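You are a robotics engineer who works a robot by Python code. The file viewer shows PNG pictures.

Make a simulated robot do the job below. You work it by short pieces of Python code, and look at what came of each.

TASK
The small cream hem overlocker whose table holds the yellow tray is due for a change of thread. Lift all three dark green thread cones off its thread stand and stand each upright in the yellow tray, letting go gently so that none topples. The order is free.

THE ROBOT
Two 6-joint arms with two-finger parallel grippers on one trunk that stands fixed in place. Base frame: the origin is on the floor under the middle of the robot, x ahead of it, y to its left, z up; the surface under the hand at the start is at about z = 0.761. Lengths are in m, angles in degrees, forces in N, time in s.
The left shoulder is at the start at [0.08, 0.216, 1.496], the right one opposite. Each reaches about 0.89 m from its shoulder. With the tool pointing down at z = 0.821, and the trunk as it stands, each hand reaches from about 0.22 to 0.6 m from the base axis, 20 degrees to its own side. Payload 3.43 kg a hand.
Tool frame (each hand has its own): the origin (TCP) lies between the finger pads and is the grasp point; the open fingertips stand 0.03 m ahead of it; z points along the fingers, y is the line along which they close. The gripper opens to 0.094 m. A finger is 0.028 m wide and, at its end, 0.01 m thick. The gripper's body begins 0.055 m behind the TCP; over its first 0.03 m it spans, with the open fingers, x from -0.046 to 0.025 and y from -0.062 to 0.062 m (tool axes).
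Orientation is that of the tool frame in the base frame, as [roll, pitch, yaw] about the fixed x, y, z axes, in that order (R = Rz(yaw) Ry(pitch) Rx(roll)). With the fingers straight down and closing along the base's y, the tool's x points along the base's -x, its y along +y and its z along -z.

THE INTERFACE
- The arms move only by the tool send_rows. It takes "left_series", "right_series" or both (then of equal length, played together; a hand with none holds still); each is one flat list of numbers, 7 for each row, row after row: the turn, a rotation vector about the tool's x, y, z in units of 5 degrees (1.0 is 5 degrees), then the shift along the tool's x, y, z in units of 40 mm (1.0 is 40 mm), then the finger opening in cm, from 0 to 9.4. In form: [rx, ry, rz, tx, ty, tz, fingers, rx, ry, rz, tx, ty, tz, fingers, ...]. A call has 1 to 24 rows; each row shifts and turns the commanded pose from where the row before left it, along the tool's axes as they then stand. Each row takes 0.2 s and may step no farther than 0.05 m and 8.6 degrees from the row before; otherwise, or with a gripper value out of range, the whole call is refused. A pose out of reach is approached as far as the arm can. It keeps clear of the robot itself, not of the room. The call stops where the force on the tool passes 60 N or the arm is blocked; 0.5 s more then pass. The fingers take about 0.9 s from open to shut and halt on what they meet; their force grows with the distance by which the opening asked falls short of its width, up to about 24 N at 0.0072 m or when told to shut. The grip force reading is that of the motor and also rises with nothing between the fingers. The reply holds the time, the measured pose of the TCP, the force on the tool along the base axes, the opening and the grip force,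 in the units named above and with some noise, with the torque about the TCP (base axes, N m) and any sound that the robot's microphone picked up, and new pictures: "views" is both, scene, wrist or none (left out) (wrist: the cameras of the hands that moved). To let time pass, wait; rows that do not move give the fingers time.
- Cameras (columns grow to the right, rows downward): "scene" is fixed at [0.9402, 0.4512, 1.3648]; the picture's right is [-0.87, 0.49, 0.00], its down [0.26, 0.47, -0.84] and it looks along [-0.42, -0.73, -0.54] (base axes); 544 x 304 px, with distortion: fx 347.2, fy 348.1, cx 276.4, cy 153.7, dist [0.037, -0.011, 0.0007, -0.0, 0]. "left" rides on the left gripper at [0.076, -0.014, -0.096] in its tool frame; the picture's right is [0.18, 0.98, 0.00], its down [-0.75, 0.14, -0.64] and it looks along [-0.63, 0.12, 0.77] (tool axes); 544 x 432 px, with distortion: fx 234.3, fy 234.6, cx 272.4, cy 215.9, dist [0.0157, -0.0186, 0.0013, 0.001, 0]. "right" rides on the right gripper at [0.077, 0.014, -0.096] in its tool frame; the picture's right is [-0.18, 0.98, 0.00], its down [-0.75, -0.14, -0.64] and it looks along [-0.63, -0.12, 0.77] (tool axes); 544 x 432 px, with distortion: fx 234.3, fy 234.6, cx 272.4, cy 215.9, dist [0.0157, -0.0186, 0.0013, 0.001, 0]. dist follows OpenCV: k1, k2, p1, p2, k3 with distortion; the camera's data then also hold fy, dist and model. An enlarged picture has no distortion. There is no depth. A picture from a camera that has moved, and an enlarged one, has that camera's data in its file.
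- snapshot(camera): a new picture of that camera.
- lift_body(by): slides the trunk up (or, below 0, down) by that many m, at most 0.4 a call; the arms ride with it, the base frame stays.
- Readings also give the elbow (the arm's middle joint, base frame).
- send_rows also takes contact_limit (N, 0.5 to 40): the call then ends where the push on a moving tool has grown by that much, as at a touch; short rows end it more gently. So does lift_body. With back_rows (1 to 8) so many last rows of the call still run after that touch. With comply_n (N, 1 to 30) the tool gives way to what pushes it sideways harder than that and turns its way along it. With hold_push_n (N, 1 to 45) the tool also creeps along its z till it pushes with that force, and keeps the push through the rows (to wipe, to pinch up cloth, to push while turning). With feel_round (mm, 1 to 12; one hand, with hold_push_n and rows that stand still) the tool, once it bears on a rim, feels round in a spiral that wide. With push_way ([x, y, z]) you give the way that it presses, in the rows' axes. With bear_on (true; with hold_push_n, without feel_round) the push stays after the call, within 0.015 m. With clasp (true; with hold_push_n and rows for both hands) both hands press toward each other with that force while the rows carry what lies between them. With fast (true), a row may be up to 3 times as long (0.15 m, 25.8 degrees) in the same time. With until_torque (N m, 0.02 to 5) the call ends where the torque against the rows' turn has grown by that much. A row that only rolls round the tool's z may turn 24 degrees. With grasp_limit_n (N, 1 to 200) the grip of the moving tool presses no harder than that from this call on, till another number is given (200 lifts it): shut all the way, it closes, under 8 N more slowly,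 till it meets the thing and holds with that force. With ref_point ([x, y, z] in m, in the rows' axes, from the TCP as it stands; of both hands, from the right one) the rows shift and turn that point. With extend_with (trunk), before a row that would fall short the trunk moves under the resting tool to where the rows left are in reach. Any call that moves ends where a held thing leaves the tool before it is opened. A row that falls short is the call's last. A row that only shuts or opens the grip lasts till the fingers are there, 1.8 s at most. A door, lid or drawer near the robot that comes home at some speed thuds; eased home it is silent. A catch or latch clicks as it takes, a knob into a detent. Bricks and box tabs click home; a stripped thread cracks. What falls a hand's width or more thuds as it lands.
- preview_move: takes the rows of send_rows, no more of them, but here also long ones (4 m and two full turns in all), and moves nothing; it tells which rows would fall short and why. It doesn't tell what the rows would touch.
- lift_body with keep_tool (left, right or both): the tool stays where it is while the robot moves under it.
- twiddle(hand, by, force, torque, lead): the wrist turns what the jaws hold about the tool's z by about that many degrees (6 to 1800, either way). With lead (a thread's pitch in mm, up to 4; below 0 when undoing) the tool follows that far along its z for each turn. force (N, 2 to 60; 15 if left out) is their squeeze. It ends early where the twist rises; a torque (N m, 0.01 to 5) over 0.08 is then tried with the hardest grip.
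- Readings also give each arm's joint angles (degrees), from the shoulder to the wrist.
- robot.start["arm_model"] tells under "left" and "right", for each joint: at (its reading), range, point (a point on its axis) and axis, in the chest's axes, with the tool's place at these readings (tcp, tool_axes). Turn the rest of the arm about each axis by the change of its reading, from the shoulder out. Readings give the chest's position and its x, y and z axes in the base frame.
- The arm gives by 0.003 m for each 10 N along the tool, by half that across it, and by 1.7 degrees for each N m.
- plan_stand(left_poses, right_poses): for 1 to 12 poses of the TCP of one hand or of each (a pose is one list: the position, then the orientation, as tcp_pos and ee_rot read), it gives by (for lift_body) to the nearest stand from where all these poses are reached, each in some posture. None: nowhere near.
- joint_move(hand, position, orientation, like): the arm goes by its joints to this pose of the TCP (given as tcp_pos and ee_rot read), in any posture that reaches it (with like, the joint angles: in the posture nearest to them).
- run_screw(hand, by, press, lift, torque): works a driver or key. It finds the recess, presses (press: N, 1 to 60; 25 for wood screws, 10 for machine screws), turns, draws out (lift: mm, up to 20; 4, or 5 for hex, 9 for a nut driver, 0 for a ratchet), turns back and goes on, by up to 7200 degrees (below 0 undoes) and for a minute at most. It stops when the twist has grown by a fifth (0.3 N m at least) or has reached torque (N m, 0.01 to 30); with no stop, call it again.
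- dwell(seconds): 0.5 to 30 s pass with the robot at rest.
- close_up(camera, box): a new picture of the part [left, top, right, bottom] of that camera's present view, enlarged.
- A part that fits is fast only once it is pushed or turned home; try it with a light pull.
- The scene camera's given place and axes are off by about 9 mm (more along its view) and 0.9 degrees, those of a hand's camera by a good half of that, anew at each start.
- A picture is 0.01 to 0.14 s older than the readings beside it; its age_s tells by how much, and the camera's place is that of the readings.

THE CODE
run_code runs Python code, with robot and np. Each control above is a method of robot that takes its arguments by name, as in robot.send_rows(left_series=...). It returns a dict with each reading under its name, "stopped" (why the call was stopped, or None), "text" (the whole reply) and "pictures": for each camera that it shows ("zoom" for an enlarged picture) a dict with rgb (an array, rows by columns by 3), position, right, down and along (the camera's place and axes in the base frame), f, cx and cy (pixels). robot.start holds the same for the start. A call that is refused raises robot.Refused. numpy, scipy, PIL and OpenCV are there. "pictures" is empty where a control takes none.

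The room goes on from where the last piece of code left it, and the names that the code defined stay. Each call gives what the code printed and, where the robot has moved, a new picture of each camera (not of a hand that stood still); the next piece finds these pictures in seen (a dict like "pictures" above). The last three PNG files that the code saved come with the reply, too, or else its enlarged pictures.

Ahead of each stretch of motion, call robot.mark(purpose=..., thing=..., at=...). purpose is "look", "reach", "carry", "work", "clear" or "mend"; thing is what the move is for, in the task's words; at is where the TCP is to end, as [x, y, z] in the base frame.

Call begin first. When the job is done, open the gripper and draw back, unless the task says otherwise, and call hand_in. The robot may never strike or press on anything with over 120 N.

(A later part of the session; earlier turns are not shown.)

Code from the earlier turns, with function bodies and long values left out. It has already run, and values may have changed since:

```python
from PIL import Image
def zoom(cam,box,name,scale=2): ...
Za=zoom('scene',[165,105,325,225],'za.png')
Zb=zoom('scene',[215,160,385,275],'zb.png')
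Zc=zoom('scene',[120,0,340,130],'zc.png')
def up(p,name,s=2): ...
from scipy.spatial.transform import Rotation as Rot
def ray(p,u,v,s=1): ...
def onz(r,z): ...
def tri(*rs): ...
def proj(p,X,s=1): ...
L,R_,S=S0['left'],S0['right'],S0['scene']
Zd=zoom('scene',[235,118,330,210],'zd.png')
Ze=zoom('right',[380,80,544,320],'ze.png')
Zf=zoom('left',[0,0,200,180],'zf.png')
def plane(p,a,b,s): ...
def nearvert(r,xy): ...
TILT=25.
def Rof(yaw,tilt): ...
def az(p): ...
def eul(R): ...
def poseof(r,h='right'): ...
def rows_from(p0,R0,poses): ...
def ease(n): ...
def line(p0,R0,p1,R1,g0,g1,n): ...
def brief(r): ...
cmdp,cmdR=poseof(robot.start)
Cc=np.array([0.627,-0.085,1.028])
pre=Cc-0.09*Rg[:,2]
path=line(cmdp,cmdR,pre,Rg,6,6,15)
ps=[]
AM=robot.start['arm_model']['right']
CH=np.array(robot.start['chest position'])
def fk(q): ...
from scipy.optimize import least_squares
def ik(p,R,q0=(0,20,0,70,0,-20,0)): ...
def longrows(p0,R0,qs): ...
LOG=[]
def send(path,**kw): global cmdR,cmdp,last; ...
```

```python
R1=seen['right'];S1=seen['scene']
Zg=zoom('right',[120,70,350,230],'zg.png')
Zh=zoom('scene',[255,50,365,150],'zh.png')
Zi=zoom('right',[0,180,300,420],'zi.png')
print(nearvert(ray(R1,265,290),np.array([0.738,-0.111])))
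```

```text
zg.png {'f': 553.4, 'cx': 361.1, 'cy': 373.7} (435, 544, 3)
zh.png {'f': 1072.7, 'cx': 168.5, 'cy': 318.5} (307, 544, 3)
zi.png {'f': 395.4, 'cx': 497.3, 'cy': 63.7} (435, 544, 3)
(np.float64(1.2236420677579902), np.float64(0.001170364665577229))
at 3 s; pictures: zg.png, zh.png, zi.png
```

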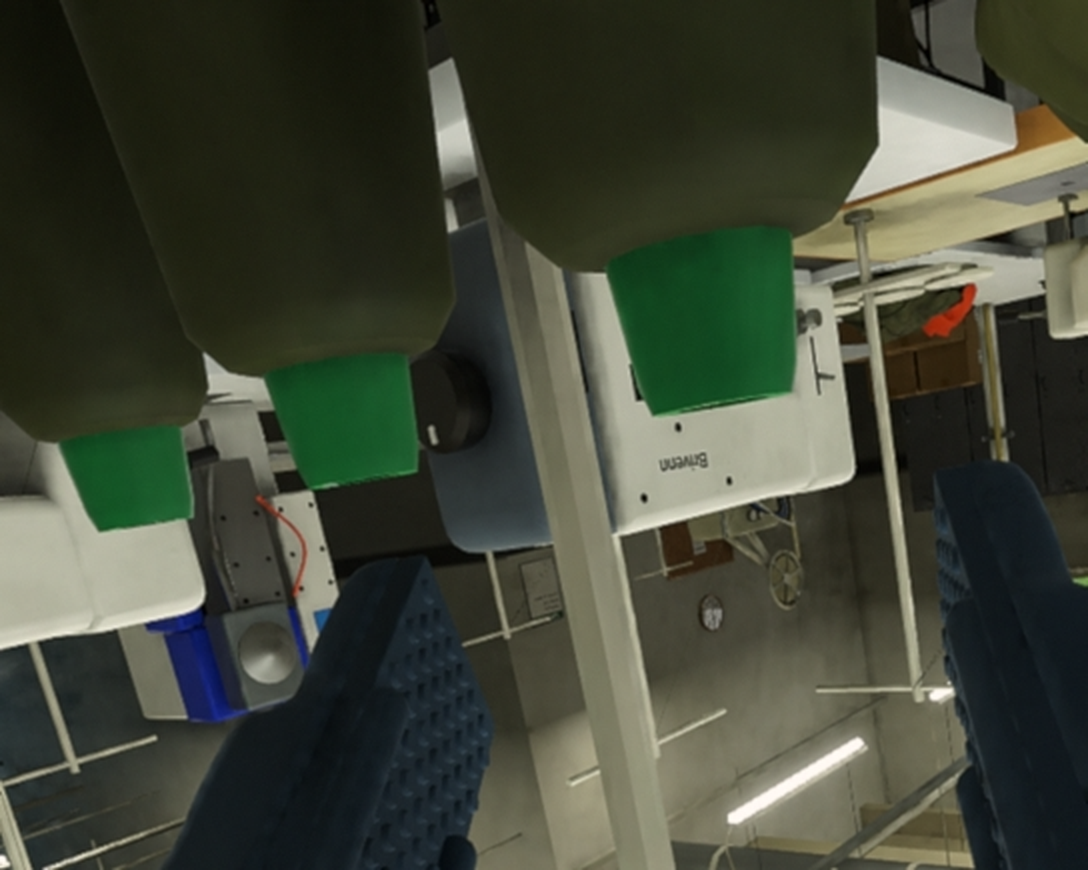

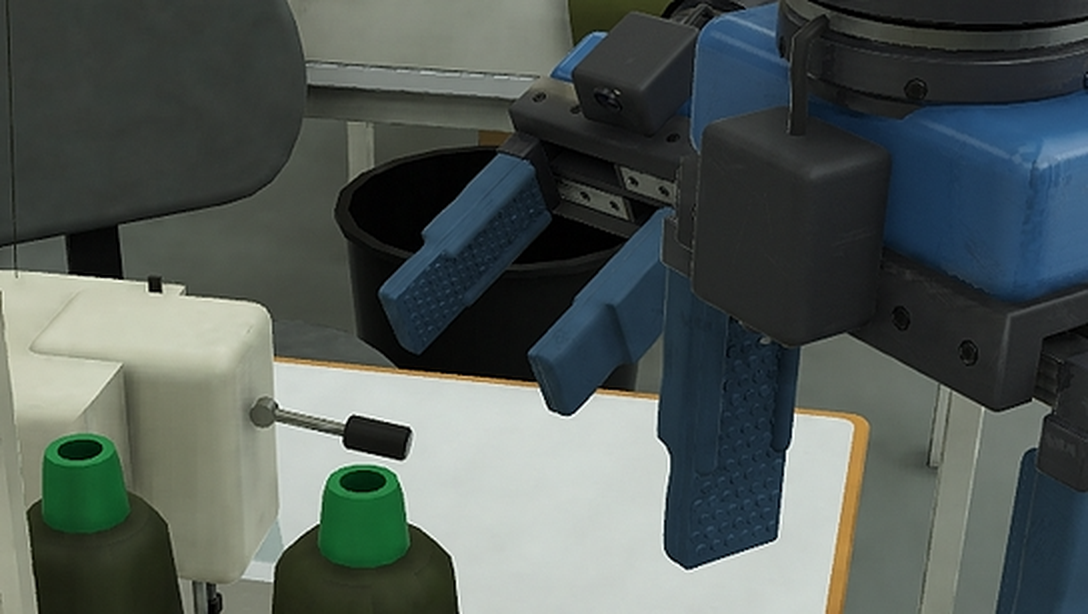

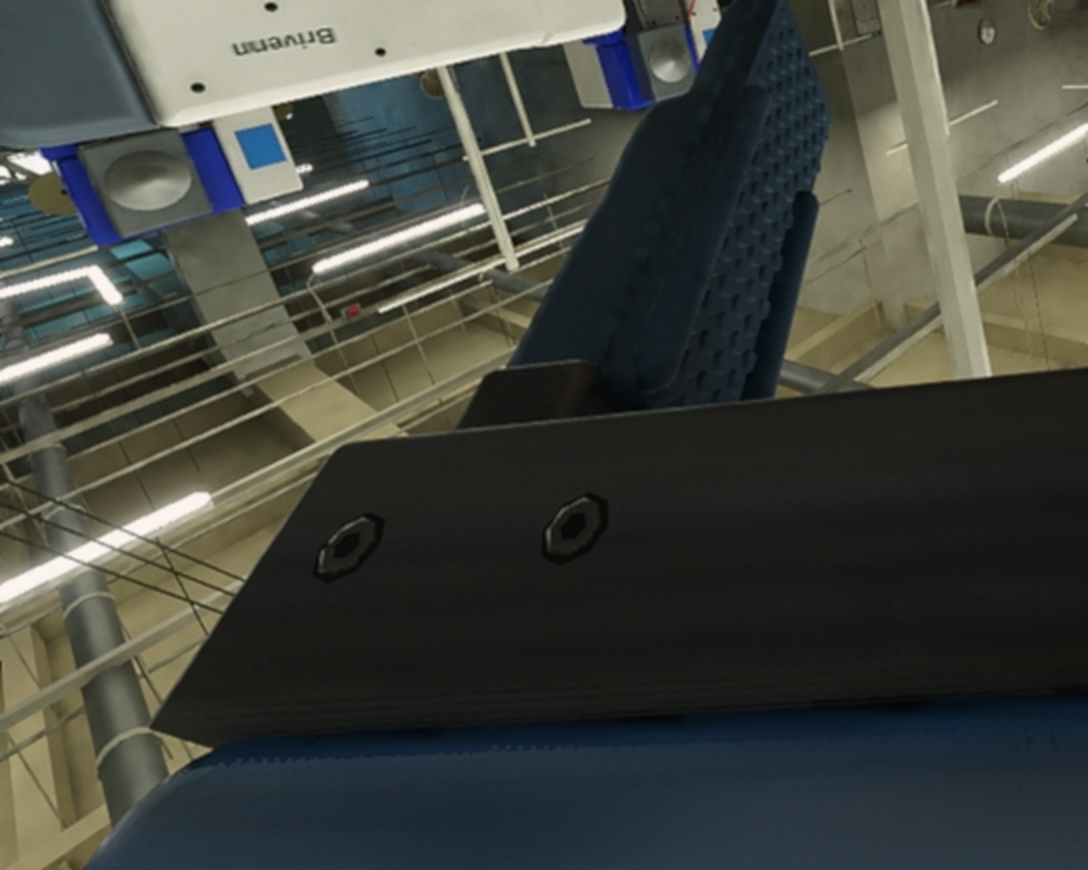

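```python
P0=poseof(robot.start);PL=poseof(robot.start,'left');P1=poseof(last)
def corr(p,c):
    B=np.stack([p['right'],p['down'],p['along']],1)
    B2=B@Rot.from_rotvec(c[3:]).as_matrix()
    q={k:v for k,v in p.items()};q['position']=np.array(p['position'])+B@c[:3];q['right'],q['down'],q['along']=B2.T
    return q
def tp(P,v): return P[0]+P[1]@np.array(v)
# (camera, picture, u, v (2x), point name or fixed point, sigma in m)
OBS=[('s',Za,270,68,'A',.0005),('s',Za,490,93,'B',.0005),('s',Zd,531,68,'C',.0005),('s',Zh,362,480,'C',.0005),('s',Zh,80,449,'B',.0005),
('r',Ze,823,757,'B',.0005),('r',Zg,723,403,'C',.0004),('r',Zg,365,480,'B',.0004),('r',Zg,146,524,'A',.0005),
('s',Zb,565,53,'F',.001),('r',R_,745,37,'F',.0015),('s',Zb,277,348,'Lf',.001),('r',Ze,586,322,'Lf',.003),
('s',Zb,645,516,'N',.001),('l',Zf,1041,331,'N',.001),('r',Ze,1056,92,'N',.001),('s',Zb,886,161,'Rr',.001),
('s',Zb,447,298,'pc',.0015),('l',Zf,735,446,'pc',.0015),('s',Za,216,480,'pc2',.0015),('l',Zf,372,815,'pc2',.0015),
('s',Za,763,87,'lev',.002),('r',R_,678,97,'lev',.002),
('s',Zh,402,322,tp(P1,(0,-.03,.03)),.001),('s',Zh,540,382,tp(P1,(0,.03,.03)),.0015),
('s',Zh,733,553,tp(PL,(0,-.047,.03)),.001),('s',Zc,646,331,tp(P0,(0,-.047,.03)),.0015),
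('r',Zg,459,640,tp(P1,(0,-.03,.03)),.001),('r',Ze,283,349,tp(P0,(0,.047,.03)),.001),
('l',L,391,340,tp(PL,(0,-.047,.03)),.0015),('l',L,710,390,tp(PL,(0,.047,.03)),.0015),
]
VERT=[('s',Zc,425,0,'pole'),('s',Za,468,505,'pole'),('s',Zb,188,385,'pole'),('r',Zg,645,865,'pole'),('r',Zg,540,330,'pole'),('l',Zf,95,868,'pole'),('l',Zf,500,640,'pole'),
      ('s',Zd,538.5,428,'C')]
init=dict(A=(.77,-.217,1.031),B=(.699,-.151,1.031),C=(.627,-.085,1.031),F=(.473,-.217,.794),Lf=(.7,-.095,.794),N=(.618,.062,.794),Rr=(.388,-.062,.794),pc=(.659,-.016,.86),pc2=(.827,-.19,.86),lev=(.486,-.286,.92),pole=(.738,-.111,1))
def BA():
    global CAM,PT
    names=list(init)
    def un(x): return dict(s=x[:6],r=x[6:12],l=x[12:18]),{n:x[18+3*i:21+3*i] for i,n in enumerate(names)}
    def f(x,show=False):
        c,pt=un(x);res=[]
        for cam,p,u,v,n,sg in OBS:
            o,d=ray(corr(p,c[cam]),u,v,2);X=pt[n] if isinstance(n,str) else n
            e=np.cross(X-o,d);res+=list(e/sg)
            if show: print(cam,n if isinstance(n,str) else 'fix',round(np.linalg.norm(e)*1000,1),end='; ')
        for cam,p,u,v,n in VERT:
            o,d=ray(corr(p,c[cam]),u,v,2);h=d[:2]/np.linalg.norm(d[:2]);w=pt[n][:2]-o[:2];e=h[0]*w[1]-h[1]*w[0];res.append(e/.001)
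            if show: print('v',cam,n,round(e*1000,1),end='; ')
        for k,(a,b) in dict(s=(.007,.8),r=(.004,.45),l=(.004,.45)).items(): res+=list(c[k][:3]/a)+list(np.degrees(c[k][3:])/b)
        res+=[(pt[a][2]-pt[b][2])/.0005 for a,b in [('A','B'),('B','C'),('F','Lf'),('F','N'),('F','Rr'),('pc','pc2')]]
        res+=list((pt['F']+pt['N']-pt['Lf']-pt['Rr'])/.001)+[pt['pole'][2]-1]
        res.append((np.linalg.norm(pt['F']-pt['N'])-np.linalg.norm(pt['Lf']-pt['Rr']))/.001)
        return np.array(res)
    s=least_squares(f,np.r_[np.zeros(18),np.concatenate([init[n] for n in names])],x_scale=.001)
    f(s.x,True);print()
    CAM,PT=un(s.x)
    for k in CAM: print(k,CAM[k][:3],np.degrees(CAM[k][3:]))
    for k in PT: print(k,PT[k])
BA()
cs=lambda p:corr(p,CAM['s']);cr=lambda p:corr(p,CAM['r']);cl=lambda p:corr(p,CAM['l'])
for uv in [(652,414),(793,391),(607,268),(793,236),(500,213),(878,148)]: print(uv,nearvert(ray(cr(Zg),*uv,2),PT['C'][:2]))
for uv in [(420,430),(657,425),(455,505),(622,500),(406,500),(672,490)]: print(uv,nearvert(ray(cs(Zd),*uv,2),PT['C'][:2]))
print('tray base',nearvert(ray(cs(Zb),641,566,2),PT['N'][:2]),nearvert(ray(cs(Zb),279,395,2),PT['Lf'][:2]),'floor',nearvert(ray(cs(Zb),565,95,2),PT['F'][:2]))
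p1=plane(cs(Zc),(500,0),(514,440),2)
for a,b in [((0,478),(243,580)),((0,497),(235,595)),((0,528),(222,612))]:
    p2=plane(cr(Zi),a,b,2)
    print([np.linalg.solve(np.array([p1[0],p2[0],[0,0,1]]),[p1[1],p2[1],z]) for z in (.93,1.2,1.3,1.4)])
```

```text
s A 0.1; s B 0.1; s C 0.1; s C 0.2; s B 0.1; r B 0.1; r C 0.0; r B 0.2; r A 0.3; s F 1.2; r F 3.4; s Lf 0.4; r Lf 4.8; s N 1.2; l N 0.9; r N 1.1; s Rr 0.3; s pc 0.2; l pc 0.1; s pc2 1.1; l pc2 1.0; s lev 0.3; r lev 0.3; s fix 1.8; s fix 2.4; s fix 0.5; s fix 0.0; r fix 1.6; r fix 1.6; l fix 1.5; l fix 1.0; v s pole -0.1; v s pole 0.1; v s pole -0.2; v r pole -0.3; v r pole 0.1; v l pole -0.1; v l pole 0.3; v s C 0.5; 
s [ 0.009   0.0013 -0.006 ] [-0.3382 -0.5151  1.1467]
r [ 0.0033 -0.002   0.006 ] [ 0.3372 -0.1361 -0.4558]
l [-0.0034 -0.0005  0.0069] [ 0.1773 -0.0784 -0.3505]
A [ 0.7661 -0.2232  1.0258]
B [ 0.6958 -0.1522  1.026 ]
C [ 0.625  -0.0818  1.0261]
F [ 0.4757 -0.2144  0.7869]
Lf [ 0.7052 -0.0931  0.7869]
N [0.6218 0.066  0.7872]
Rr [ 0.3919 -0.0553  0.7869]
pc [ 0.6629 -0.0166  0.857 ]
pc2 [ 0.8309 -0.1844  0.857 ]
lev [ 0.4862 -0.2835  0.9125]
pole [ 0.7421 -0.1071  1.    ]
(652, 414) (np.float64(1.0259304468568373), np.float64(0.011974818683158224))
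(793, 391) (np.float64(1.0261447455296708), np.float64(0.011751959855095258))
(607, 268) (np.float64(1.0025980857805792), np.float64(0.015107000057211696))
(793, 236) (np.float64(1.0028124816697803), np.float64(0.015223840573160933))
(500, 213) (np.float64(0.9926180174652217), np.float64(0.030174997389236256))
(878, 148) (np.float64(0.9931931739747971), np.float64(0.030012834113066635))
(420, 430) (np.float64(0.8900073452762192), np.float64(0.039393817046978245))
(657, 425) (np.float64(0.8905689828279744), np.float64(0.04032936866006831))
(455, 505) (np.float64(0.8564637534559046), np.float64(0.02870985578947106))
(622, 500) (np.float64(0.8574994253187721), np.float64(0.02879058610836512))
(406, 500) (np.float64(0.8606289948407863), np.float64(0.045417663444403525))
(672, 490) (np.float64(0.8631919075573983), np.float64(0.04582943687322926))
tray base (np.float64(0.7592532632209325), np.float64(0.0009828759068822724)) (np.float64(0.758748042272206), np.float64(0.0005035072575935253)) floor (np.float64(0.7581001907986148), np.float64(0.0014810783115972797))
[array([ 0.5996, -0.466 ,  0.93  ]), array([ 0.648 , -0.2918,  1.2   ]), array([ 0.6659, -0.2272,  1.3   ]), array([ 0.6839, -0.1627,  1.4   ])]
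[array([ 0.5986, -0.4686,  0.93  ]), array([ 0.6462, -0.2962,  1.2   ]), array([ 0.6639, -0.2324,  1.3   ]), array([ 0.6815, -0.1685,  1.4   ])]
[array([ 0.5935, -0.4814,  0.93  ]), array([ 0.6444, -0.3007,  1.2   ]), array([ 0.6633, -0.2338,  1.3   ]), array([ 0.6822, -0.1669,  1.4   ])]
at 3 s; pictures: none, as the robot has not moved
```

```python
AH=0.011  # cone axis this far (level) ahead of the TCP
def tcp_for(xy,z):
    a=az(xy);h=np.array([np.cos(np.radians(a)),np.sin(np.radians(a))])
    return np.r_[np.array(xy[:2])-AH*h,z],Rof(a,TILT)
ZG=1.029
g,Rg=tcp_for(PT['C'],ZG)
robot.mark(purpose='reach',thing='nearest dark green thread cone',at=[float(x) for x in g])
r=send(line(cmdp,cmdR,g,Rg,6,6,7))
Zj=zoom('scene',[255,90,345,160],'zj.png')
Zk=zoom('right',[170,100,380,280],'zk.png')
```

```text
stopped None t 5.3
  right_tcp_pos [0.6128, -0.0839, 1.0284]
  right_ee_rot [179.8, 65.0, -166.1]
  right_contact_force [-0.3, 0.3, 0.2]
  right_torque [-0.03, 0.0, -0.02]
  right_gripper_width 0.06
  right_grasp_force 0.1
  right_joint angles [-13.7, 1.2, 0.0, 92.1, 0.7, -28.2, -0.6]
  chest position [0.0011, -0.0004, 1.4954]
  err [-0.0015  0.0006 -0.0006] [0.0821 0.0203 0.2272]
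zj.png {'f': 1530.2, 'cx': 168.1, 'cy': 279.6} (307, 544, 3)
zk.png {'f': 567.6, 'cx': 266.1, 'cy': 280.3} (435, 544, 3)
at 5 s; pictures: scene, right, zj.png, zk.png
```

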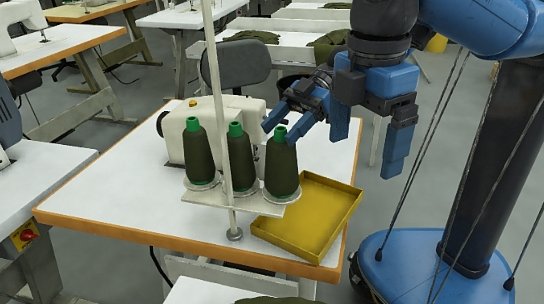

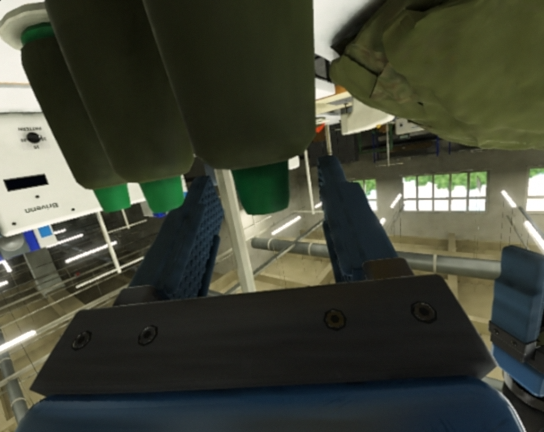

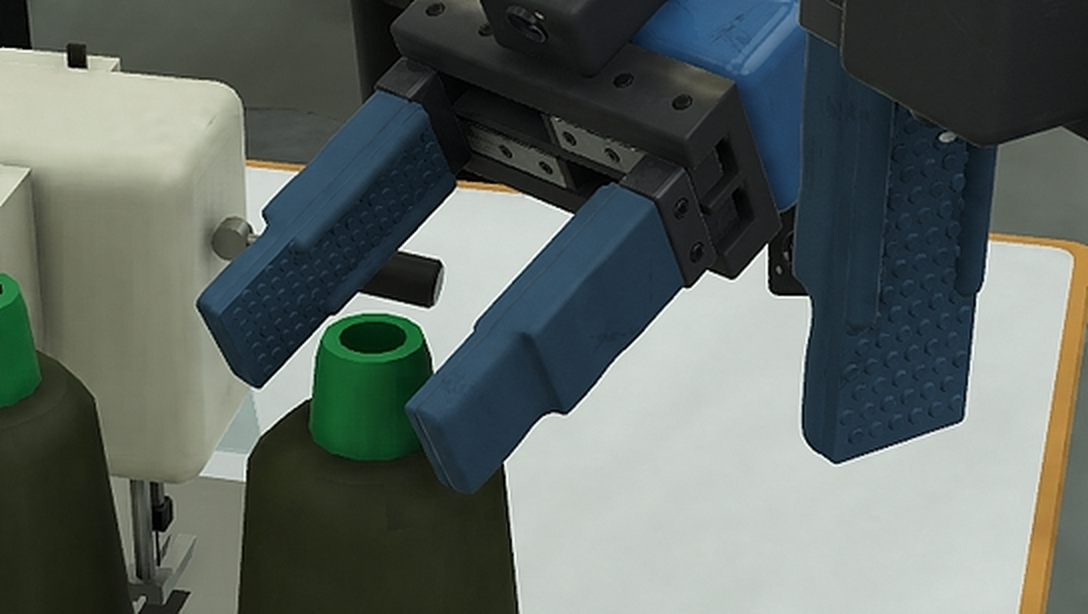

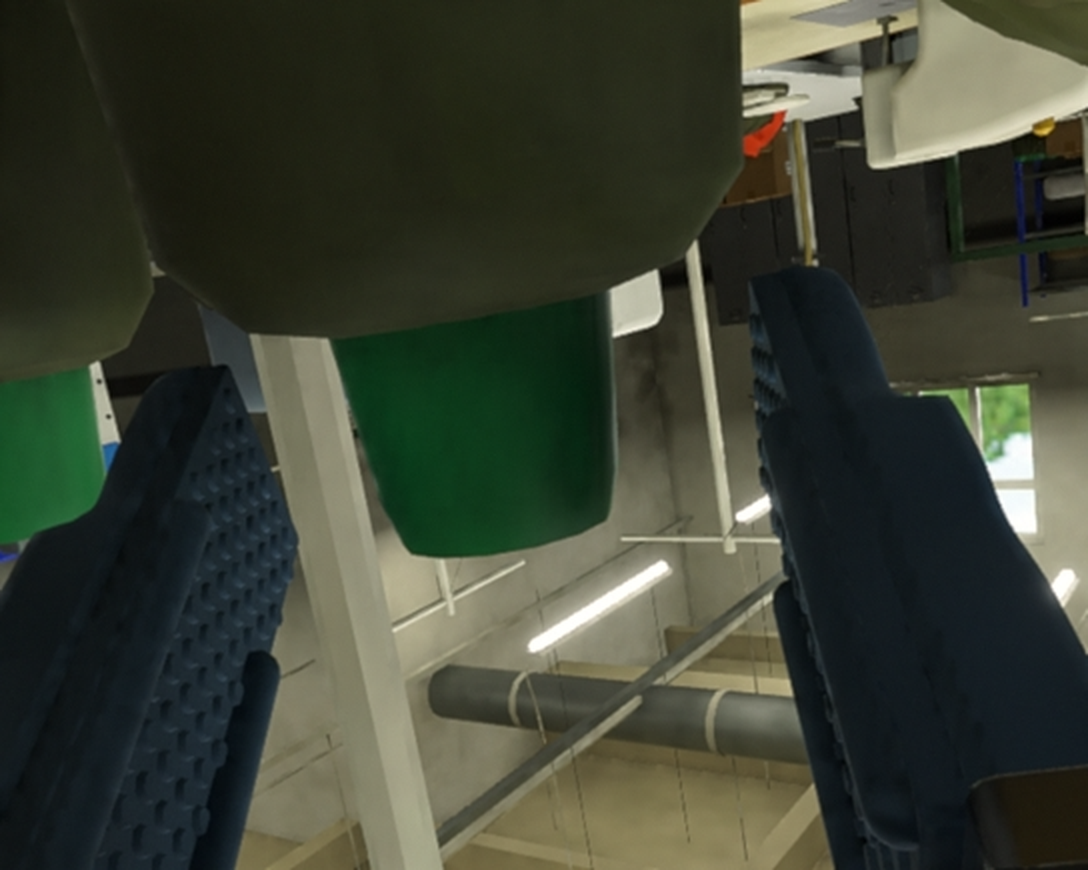

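```python
print(proj(cr(Zk),PT['C'],2),proj(cs(Zj),[tp(poseof(last),(.012,-.03,.03)),tp(poseof(last),(.012,.03,.03))],2))
r=send([(cmdp,cmdR,0)])
Zj2=zoom('scene',[235,100,345,210],'zj.png')
Zk2=zoom('right',[170,100,380,280],'zk.png')
```

```text
[[507.6381 524.2732]] [[260.2063 387.1722]
 [438.4042 477.4878]]
stopped None t 6.5
  right_tcp_pos [0.6145, -0.0844, 1.0297]
  right_ee_rot [179.7, 65.0, -166.2]
  right_contact_force [0.0, -0.8, 0.1]
  right_torque [0.02, -0.01, -0.01]
  right_gripper_width 0.0448
  right_grasp_force 24.1
  right_joint angles [-13.7, 1.3, 0.0, 92.0, 0.6, -28.2, -0.5]
  chest position [0.001, -0.0004, 1.4954]
  err [0.0002 0.0001 0.0007] [0.1231 0.0303 0.2178]
zj.png {'f': 973.1, 'cx': 233.8, 'cy': 149.9} (307, 544, 3)
zk.png {'f': 567.6, 'cx': 266.1, 'cy': 280.3} (435, 544, 3)
at 7 s; pictures: scene, right, zj.png, zk.png
```

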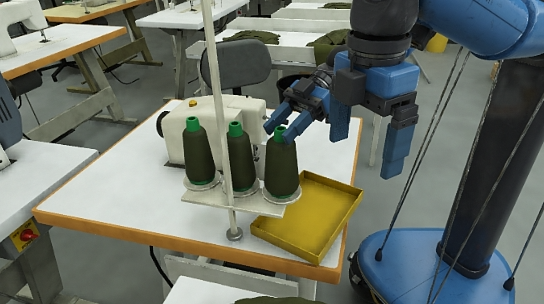

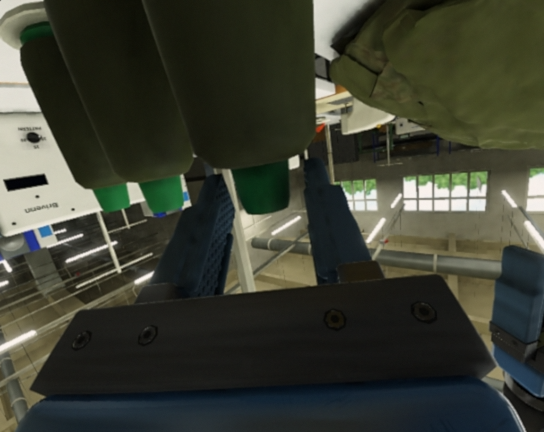

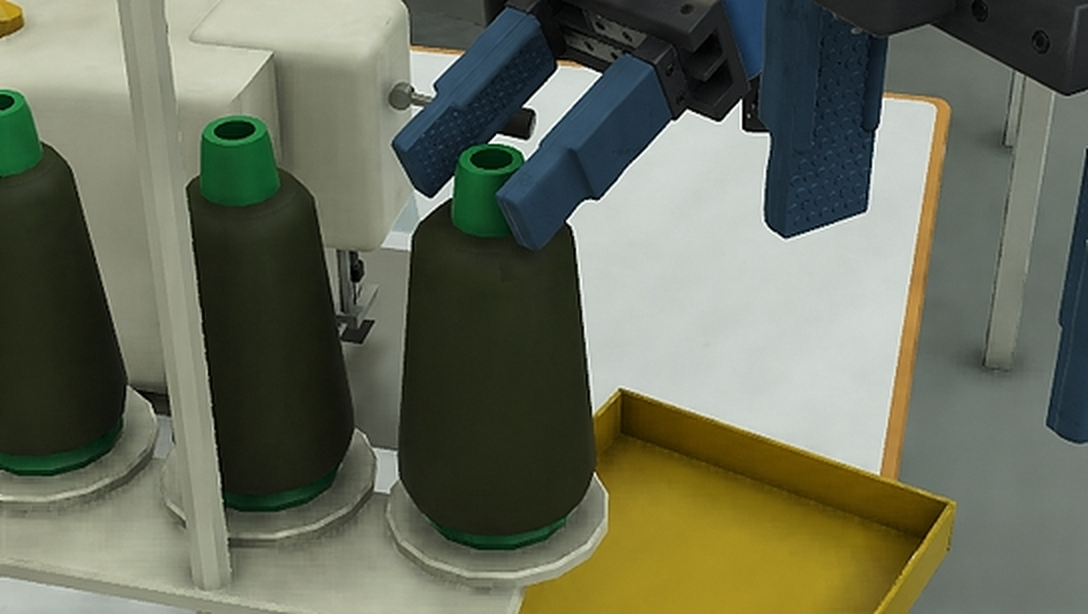

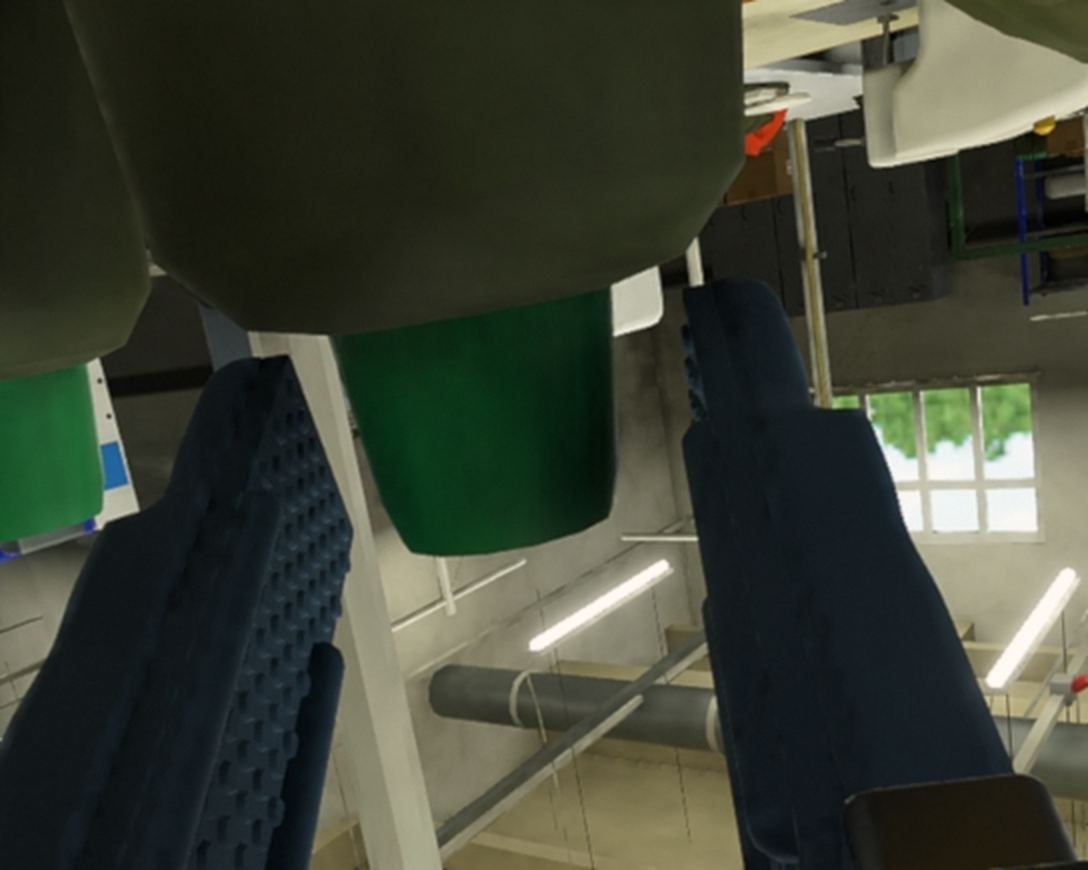

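```python
TILT=35.
TC=(PT['F']+PT['Lf']+PT['N']+PT['Rr'])[:2]/4
U=(PT['Lf']-PT['F']+PT['N']-PT['Rr'])[:2];HU=np.linalg.norm(U)/4;U/=np.linalg.norm(U);V=np.array([-U[1],U[0]]);HV=(PT['N']-PT['Lf']+PT['Rr']-PT['F'])[:2]@V/4
print(TC,U,HU,HV)
def rectd(p,x0,x1,y0,y1): return np.hypot(max(x0-p[0],0,p[0]-x1),max(y0-abs(p[1]),0,abs(p[1])-y1))
def fing(c,yaw,o,rad):
    a=np.radians(yaw);w=o-c;p=(w@[np.cos(a),np.sin(a)],w@[-np.sin(a),np.cos(a)])
    return min(rectd(p,-.003,.022,0,.048),rectd(p,-.07,-.003,0,.056),rectd(p,-.15,-.04,0,.062))-rad
def clr(x):
    cs_=[TC+U*x[2*i]+V*x[2*i+1] for i in range(3)];o={}
    for i,c in enumerate(cs_):
        y=az(c)+x[6+i]
        o['wu%d'%i]=HU-.003-abs(x[2*i])-.039;o['wv%d'%i]=HV-.003-abs(x[2*i+1])-.039
        o['dish%d'%i]=np.linalg.norm(c-PT['C'][:2])-.086;o['fd%d'%i]=fing(c,y,PT['C'][:2],.046)
        for j in range(i): o['cc%d%d'%(i,j)]=np.linalg.norm(c-cs_[j])-.08;o['f%d%d'%(i,j)]=fing(c,y,cs_[j],.034)
    return o,cs_
from scipy.optimize import minimize
rng=np.random.default_rng(0);res=[]
for t in range(40):
    x0=np.r_[rng.uniform(-1,1,6)*np.tile([.08,.04],3),0,0,0,0]
    sc=lambda x:np.r_[x[:6],x[6:9]*100]
    s=minimize(lambda x:-x[9],x0,constraints=[dict(type='ineq',fun=lambda x:np.array(list(clr(sc(x))[0].values()))-x[9])],bounds=[(-.09,.09),(-.05,.05)]*3+[(-.04,.04)]*3+[(-1,1)],method='SLSQP')
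    res.append((min(clr(sc(s.x))[0].values()),sc(s.x)))
res.sort(key=lambda a:-a[0]);prev=None
for m,x in res[:25]:
    if prev is None or abs(m-prev)>1e-4: print(round(m,4),x,clr(x)[1])
    prev=m
```

```text
[ 0.5486 -0.0742] [0.8843 0.4669] 0.12990439990462022 0.08988326453864316
0.0027 [ 0.0181  0.0452 -0.0645  0.0452 -0.0852 -0.0452 -4.     -3.9597  4.    ] [array([ 0.5436, -0.0257]), array([ 0.4705, -0.0643]), array([ 0.4944, -0.154 ])]
0.0015 [-0.0156 -0.0059 -0.0782  0.0464 -0.0864 -0.0464  0.     -3.9525  4.    ] [array([ 0.5376, -0.0867]), array([ 0.4579, -0.0697]), array([ 0.4939, -0.1555])]
-0.034 [ 0.0242 -0.0083 -0.0202  0.0053  0.0613  0.0207  0.0664  0.      0.    ] [array([ 0.5739, -0.0702]), array([ 0.5282, -0.0789]), array([ 0.5932, -0.0272])]
at 7 s; pictures: none, as the robot has not moved
```

```python
from scipy.optimize import differential_evolution
def fing(c,yaw,o,rad,dish=False):
    a=np.radians(yaw);w=o-c;p=(w[0]*np.cos(a)+w[1]*np.sin(a),-w[0]*np.sin(a)+w[1]*np.cos(a))
    if rad>.04: return rectd(p,-.015,.022,0,.047)-rad
    return min(rectd(p,-.003,.022,0,.047)-.033,rectd(p,-.055,-.003,0,.0545)-.0315,rectd(p,-.15,-.055,0,.062)-.024)
res=[]
for seed in range(4):
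    s=differential_evolution(lambda x:-min(clr(x)[0].values()),[(-.09,.09),(-.05,.05)]*3+[(-8,8)]*3,seed=seed,maxiter=150,popsize=12,tol=1e-3,polish=False)
    print(round(-s.fun,4),s.x,clr(s.x)[1])
for x in ([.012,.039,-.038,-.039,-.079,.04,0,0,0],[-.035,-.039,.016,.04,-.079,.04,0,0,0]):
    x0=np.r_[x,0];s=minimize(lambda x:-x[9],x0,constraints=[dict(type='ineq',fun=lambda x:np.array(list(clr(sc(x))[0].values()))-x[9])],bounds=[(-.09,.09),(-.05,.05)]*3+[(-.04,.04)]*3+[(-1,1)],method='SLSQP')
    o,c=clr(sc(s.x));print(sc(s.x),c,{k:round(float(v),4) for k,v in o.items()})
```

```text
0.0071 [-0.0459 -0.0408  0.0118  0.0408 -0.0808  0.0408  3.6638 -7.9876 -7.9333] [array([ 0.5271, -0.1317]), array([ 0.54  , -0.0326]), array([ 0.4582, -0.0758])]
0.0071 [-0.0458 -0.0408  0.0118  0.0408 -0.0808  0.0407 -3.72   -7.9956 -7.9927] [array([ 0.5271, -0.1317]), array([ 0.54  , -0.0326]), array([ 0.4582, -0.0759])]
0.0071 [-0.0459 -0.0408  0.0118  0.0408 -0.0808  0.0408 -6.4611 -7.993  -7.9865] [array([ 0.5271, -0.1317]), array([ 0.54  , -0.0326]), array([ 0.4582, -0.0759])]
0.0071 [-0.0459 -0.0408  0.0118  0.0408 -0.0808  0.0408  4.6852 -7.9964 -7.9753] [array([ 0.5271, -0.1317]), array([ 0.54  , -0.0326]), array([ 0.4582, -0.0758])]
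[ 0.0076  0.04   -0.0327 -0.04   -0.0801  0.0339 -4.      1.3737 -1.104 ] [array([ 0.5366, -0.0352]), array([ 0.5384, -0.1249]), array([ 0.462 , -0.0816])] {'wu0': 0.0803, 'wv0': 0.0078, 'dish0': 0.0139, 'fd0': 0.0078, 'wu1': 0.0552, 'wv1': 0.0078, 'dish1': 0.0107, 'fd1': 0.0259, 'cc10': 0.0096, 'f10': 0.0078, 'wu2': 0.0078, 'wv2': 0.0139, 'dish2': 0.077, 'fd2': 0.0867, 'cc20': 0.0078, 'f20': 0.0304, 'cc21': 0.0078, 'f21': 0.0081}
[-0.048  -0.0417  0.0108  0.0417 -0.0817  0.0417  0.     -4.     -4.    ] [array([ 0.5256, -0.1334]), array([ 0.5387, -0.0323]), array([ 0.457 , -0.0755])] {'wu0': 0.0399, 'wv0': 0.0062, 'dish0': 0.026, 'fd0': 0.0391, 'wu1': 0.0771, 'wv1': 0.0062, 'dish1': 0.0135, 'fd1': 0.0062, 'cc10': 0.0219, 'f10': 0.0062, 'wu2': 0.0062, 'wv2': 0.0062, 'dish2': 0.0822, 'fd2': 0.0915, 'cc20': 0.0099, 'f20': 0.0062, 'cc21': 0.0124, 'f21': 0.0356}
at 7 s; pictures: none, as the robot has not moved
```

```python
ZG=0.989
Cc=PT['C']+np.array([0.0002,-0.0004,0])
g,Rg=tcp_for(Cc,ZG)
robot.mark(purpose='mend',thing='nearest dark green thread cone',at=[float(x) for x in g])
r=send([(cmdp,cmdR,8.0)]+line(cmdp,cmdR,g,Rg,8,8,5))
Zj2=zoom('scene',[235,100,345,210],'zj.png')
Zk2=zoom('right',[130,80,400,300],'zk.png')
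```

```text
stopped None t 8.5
  right_tcp_pos [0.6136, -0.0837, 0.9876]
  right_ee_rot [-180.0, 55.2, -166.2]
  right_contact_force [-0.7, -0.2, -0.5]
  right_torque [-0.03, -0.01, 0.0]
  right_gripper_width 0.0799
  right_grasp_force 0.0
  right_joint angles [-13.8, 4.2, 0.0, 86.7, 0.4, -35.8, -0.4]
  chest position [0.0012, -0.0003, 1.4954]
  err [-0.0009  0.0012 -0.0014] [ 0.0477 -0.1942 -0.0095]
zj.png {'f': 973.1, 'cx': 233.8, 'cy': 149.9} (307, 544, 3)
zk.png {'f': 463.9, 'cx': 287.2, 'cy': 269.3} (435, 544, 3)
at 9 s; pictures: scene, right, zj.png, zk.png
```

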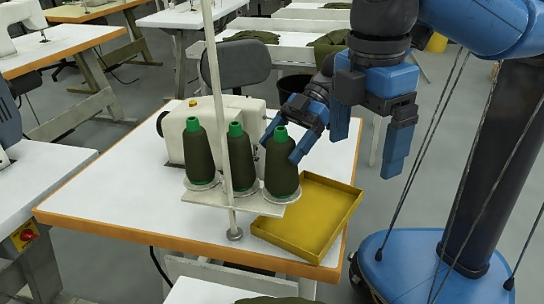

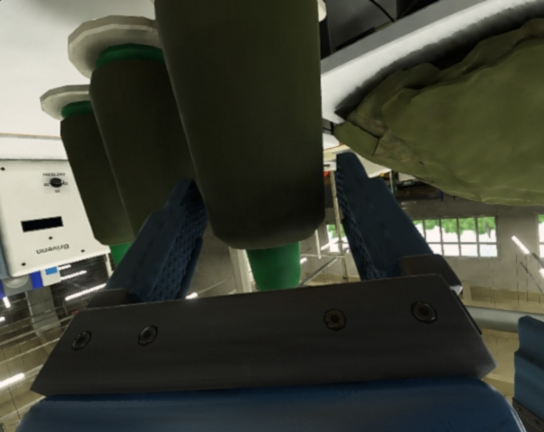

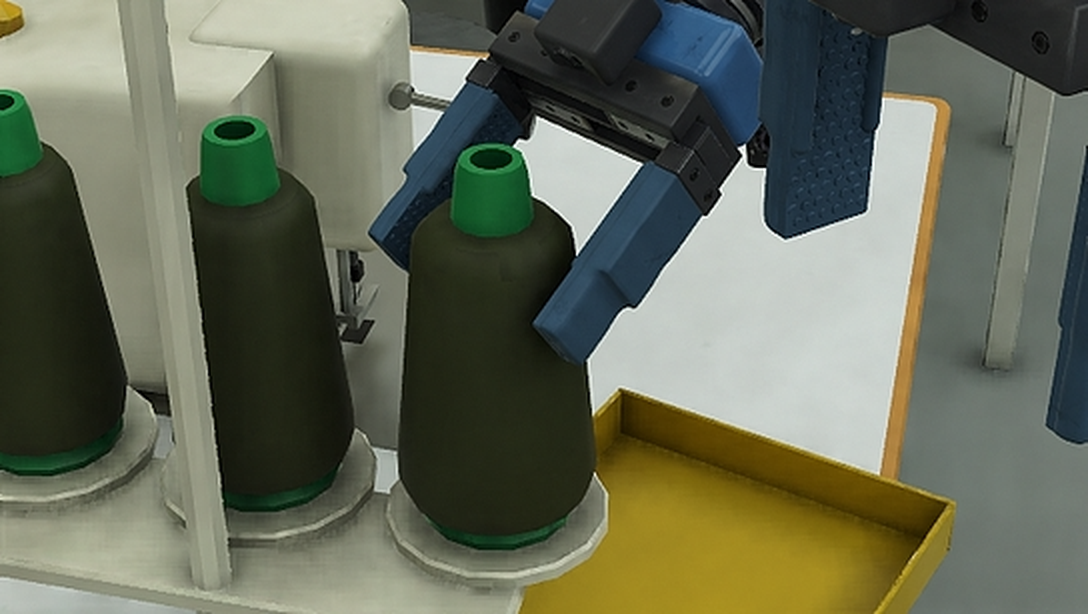

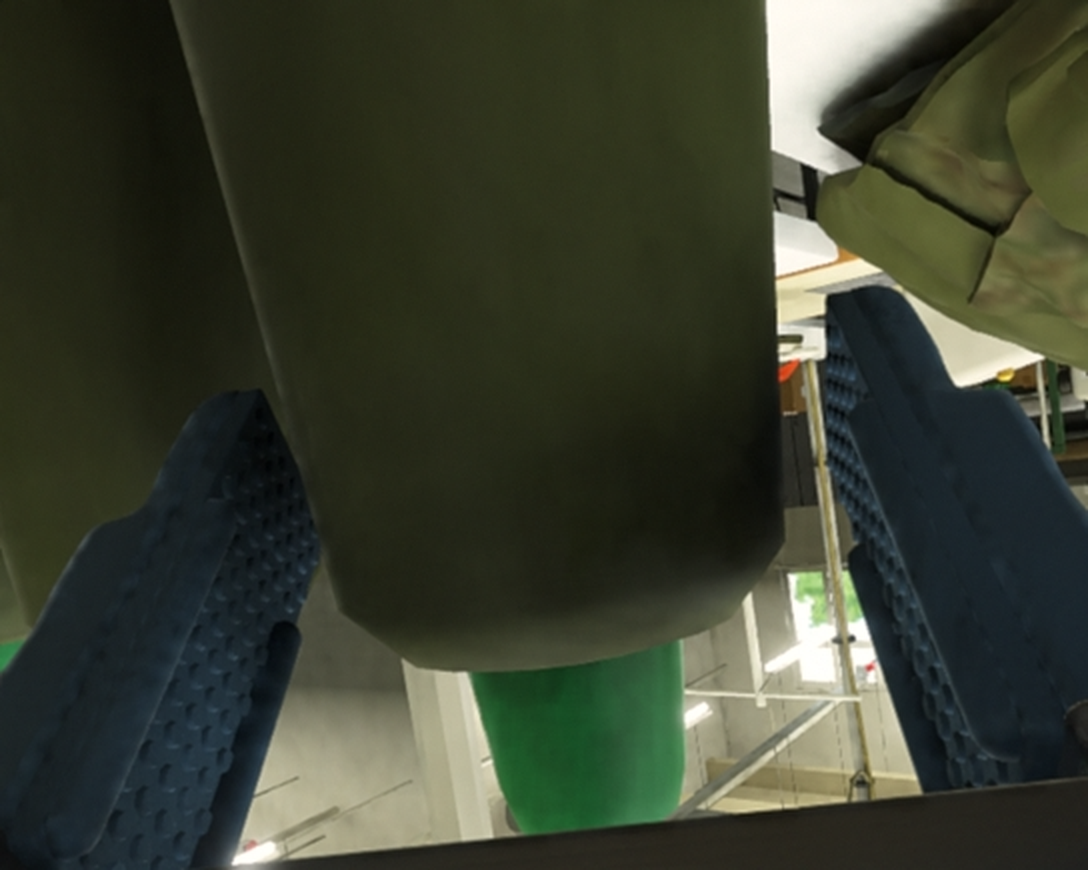

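```python
r=send([(cmdp,cmdR,0)])
GC=poseof(r)
if 0.057<r['right_gripper_width']<0.069:
    robot.mark(purpose='carry',thing='first dark green thread cone',at=[0.526,-0.039,0.888])
    r=send(line(cmdp,cmdR,cmdp+[0,0,0.125],cmdR,0,0,13))
Zl=zoom('scene',[215,50,345,215],'zj.png')
```

```text
stopped None t 9.8
  right_tcp_pos [0.6137, -0.084, 0.9876]
  right_ee_rot [179.9, 55.1, -166.1]
  right_contact_force [0.4, -0.8, 1.7]
  right_torque [0.02, -0.03, 0.01]
  right_gripper_width 0.0631
  right_grasp_force 23.4
  right_joint angles [-13.7, 4.3, 0.0, 86.7, 0.4, -35.9, -0.4]
  chest position [0.0008, -0.0004, 1.4954]
  err [-0.0008  0.0009 -0.0014] [ 0.0796 -0.0834  0.1725]
stopped None t 12.9
  right_tcp_pos [0.6143, -0.085, 1.1137]
  right_ee_rot [179.8, 55.0, -166.1]
  right_contact_force [0.7, -0.2, -1.8]
  right_torque [-0.03, -0.02, -0.04]
  right_gripper_width 0.0631
  right_grasp_force 24.1
  right_joint angles [-13.7, 6.1, 0.0, 107.2, 0.3, -58.3, -0.3]
  chest position [0.0012, -0.0004, 1.4954]
  err [-0.0002 -0.0001 -0.0003] [0.1114 0.0275 0.2544]
zj.png {'f': 649.4, 'cx': 265.2, 'cy': 192.9} (307, 544, 3)
at 13 s; pictures: scene, right, zj.png
```

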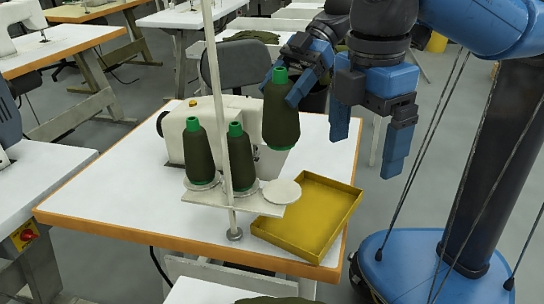

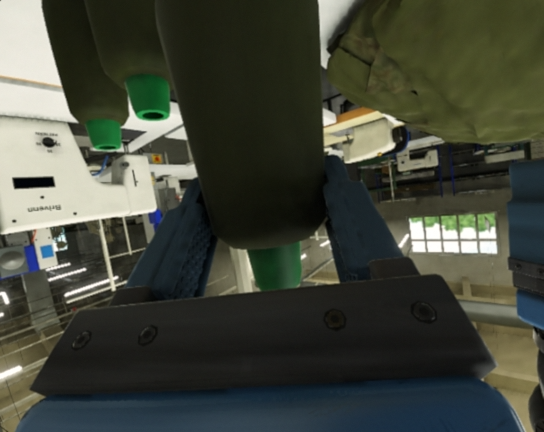

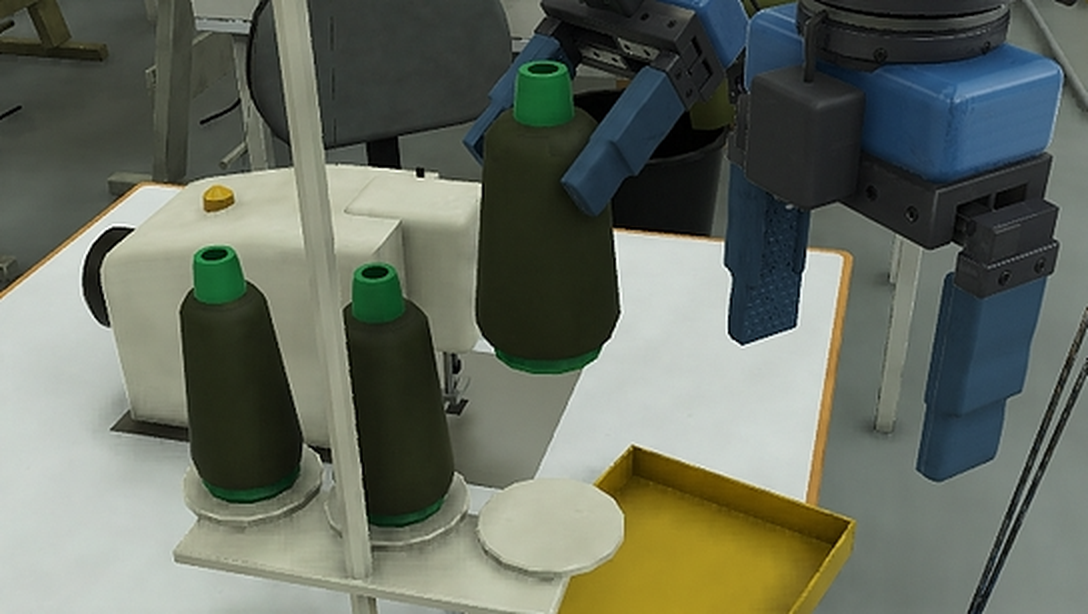

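```python
from PIL import ImageDraw
def circ(c,r,z,n=48):
    t=np.linspace(0,2*np.pi,n+1);return np.stack([c[0]+r*np.cos(t),c[1]+r*np.sin(t),np.full(n+1,z)],1)
def overlay(p,curves,name,s=2):
    im=Image.fromarray(p['rgb']);im=im.resize((im.width*s,im.height*s),Image.LANCZOS);d=ImageDraw.Draw(im)
    for c in curves: d.line([tuple(x) for x in proj(p,np.array(c,float),s)],fill=(255,0,0),width=1)
    im.save(name)
def conecurves(c,ztop): return [circ(c,.012,ztop),circ(c,.030,ztop-.033),circ(c,.040,ztop-.136),circ(c,.031,ztop-.165)]
PL1,PL2,PL3=np.array([0.5366,-0.0352]),np.array([0.5384,-0.1249]),np.array([0.462,-0.0816])
Zm=zoom('scene',[240,60,330,160],'zm.png');overlay(cs(Zm),conecurves(PT['C'][:2]+[.0006,-.001],1.026+.126),'zm.png')
Zn=zoom('scene',[235,160,375,275],'zn.png')
overlay(cs(Zn),[circ(PT['C'],.045,.863),[PT[k] for k in('F','Lf','N','Rr','F')]]+[circ(c,.04,.787) for c in (PL1,PL2,PL3)],'zn.png')
Zo=zoom('left',[0,0,200,180],'zo.png');overlay(cl(Zo),[circ(PT['C'],.045,.863)],'zo.png')
```

```text
zm.png {'f': 1071.8, 'cx': 245.4, 'cy': 287.8} (307, 544, 3)
zn.png {'f': 934.9, 'cx': 195.2, 'cy': -16.9} (307, 544, 3)
zo.png {'f': 496.9, 'cx': 644.4, 'cy': 511.1} (435, 544, 3)
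at 13 s; pictures: zm.png, zn.png, zo.png
```

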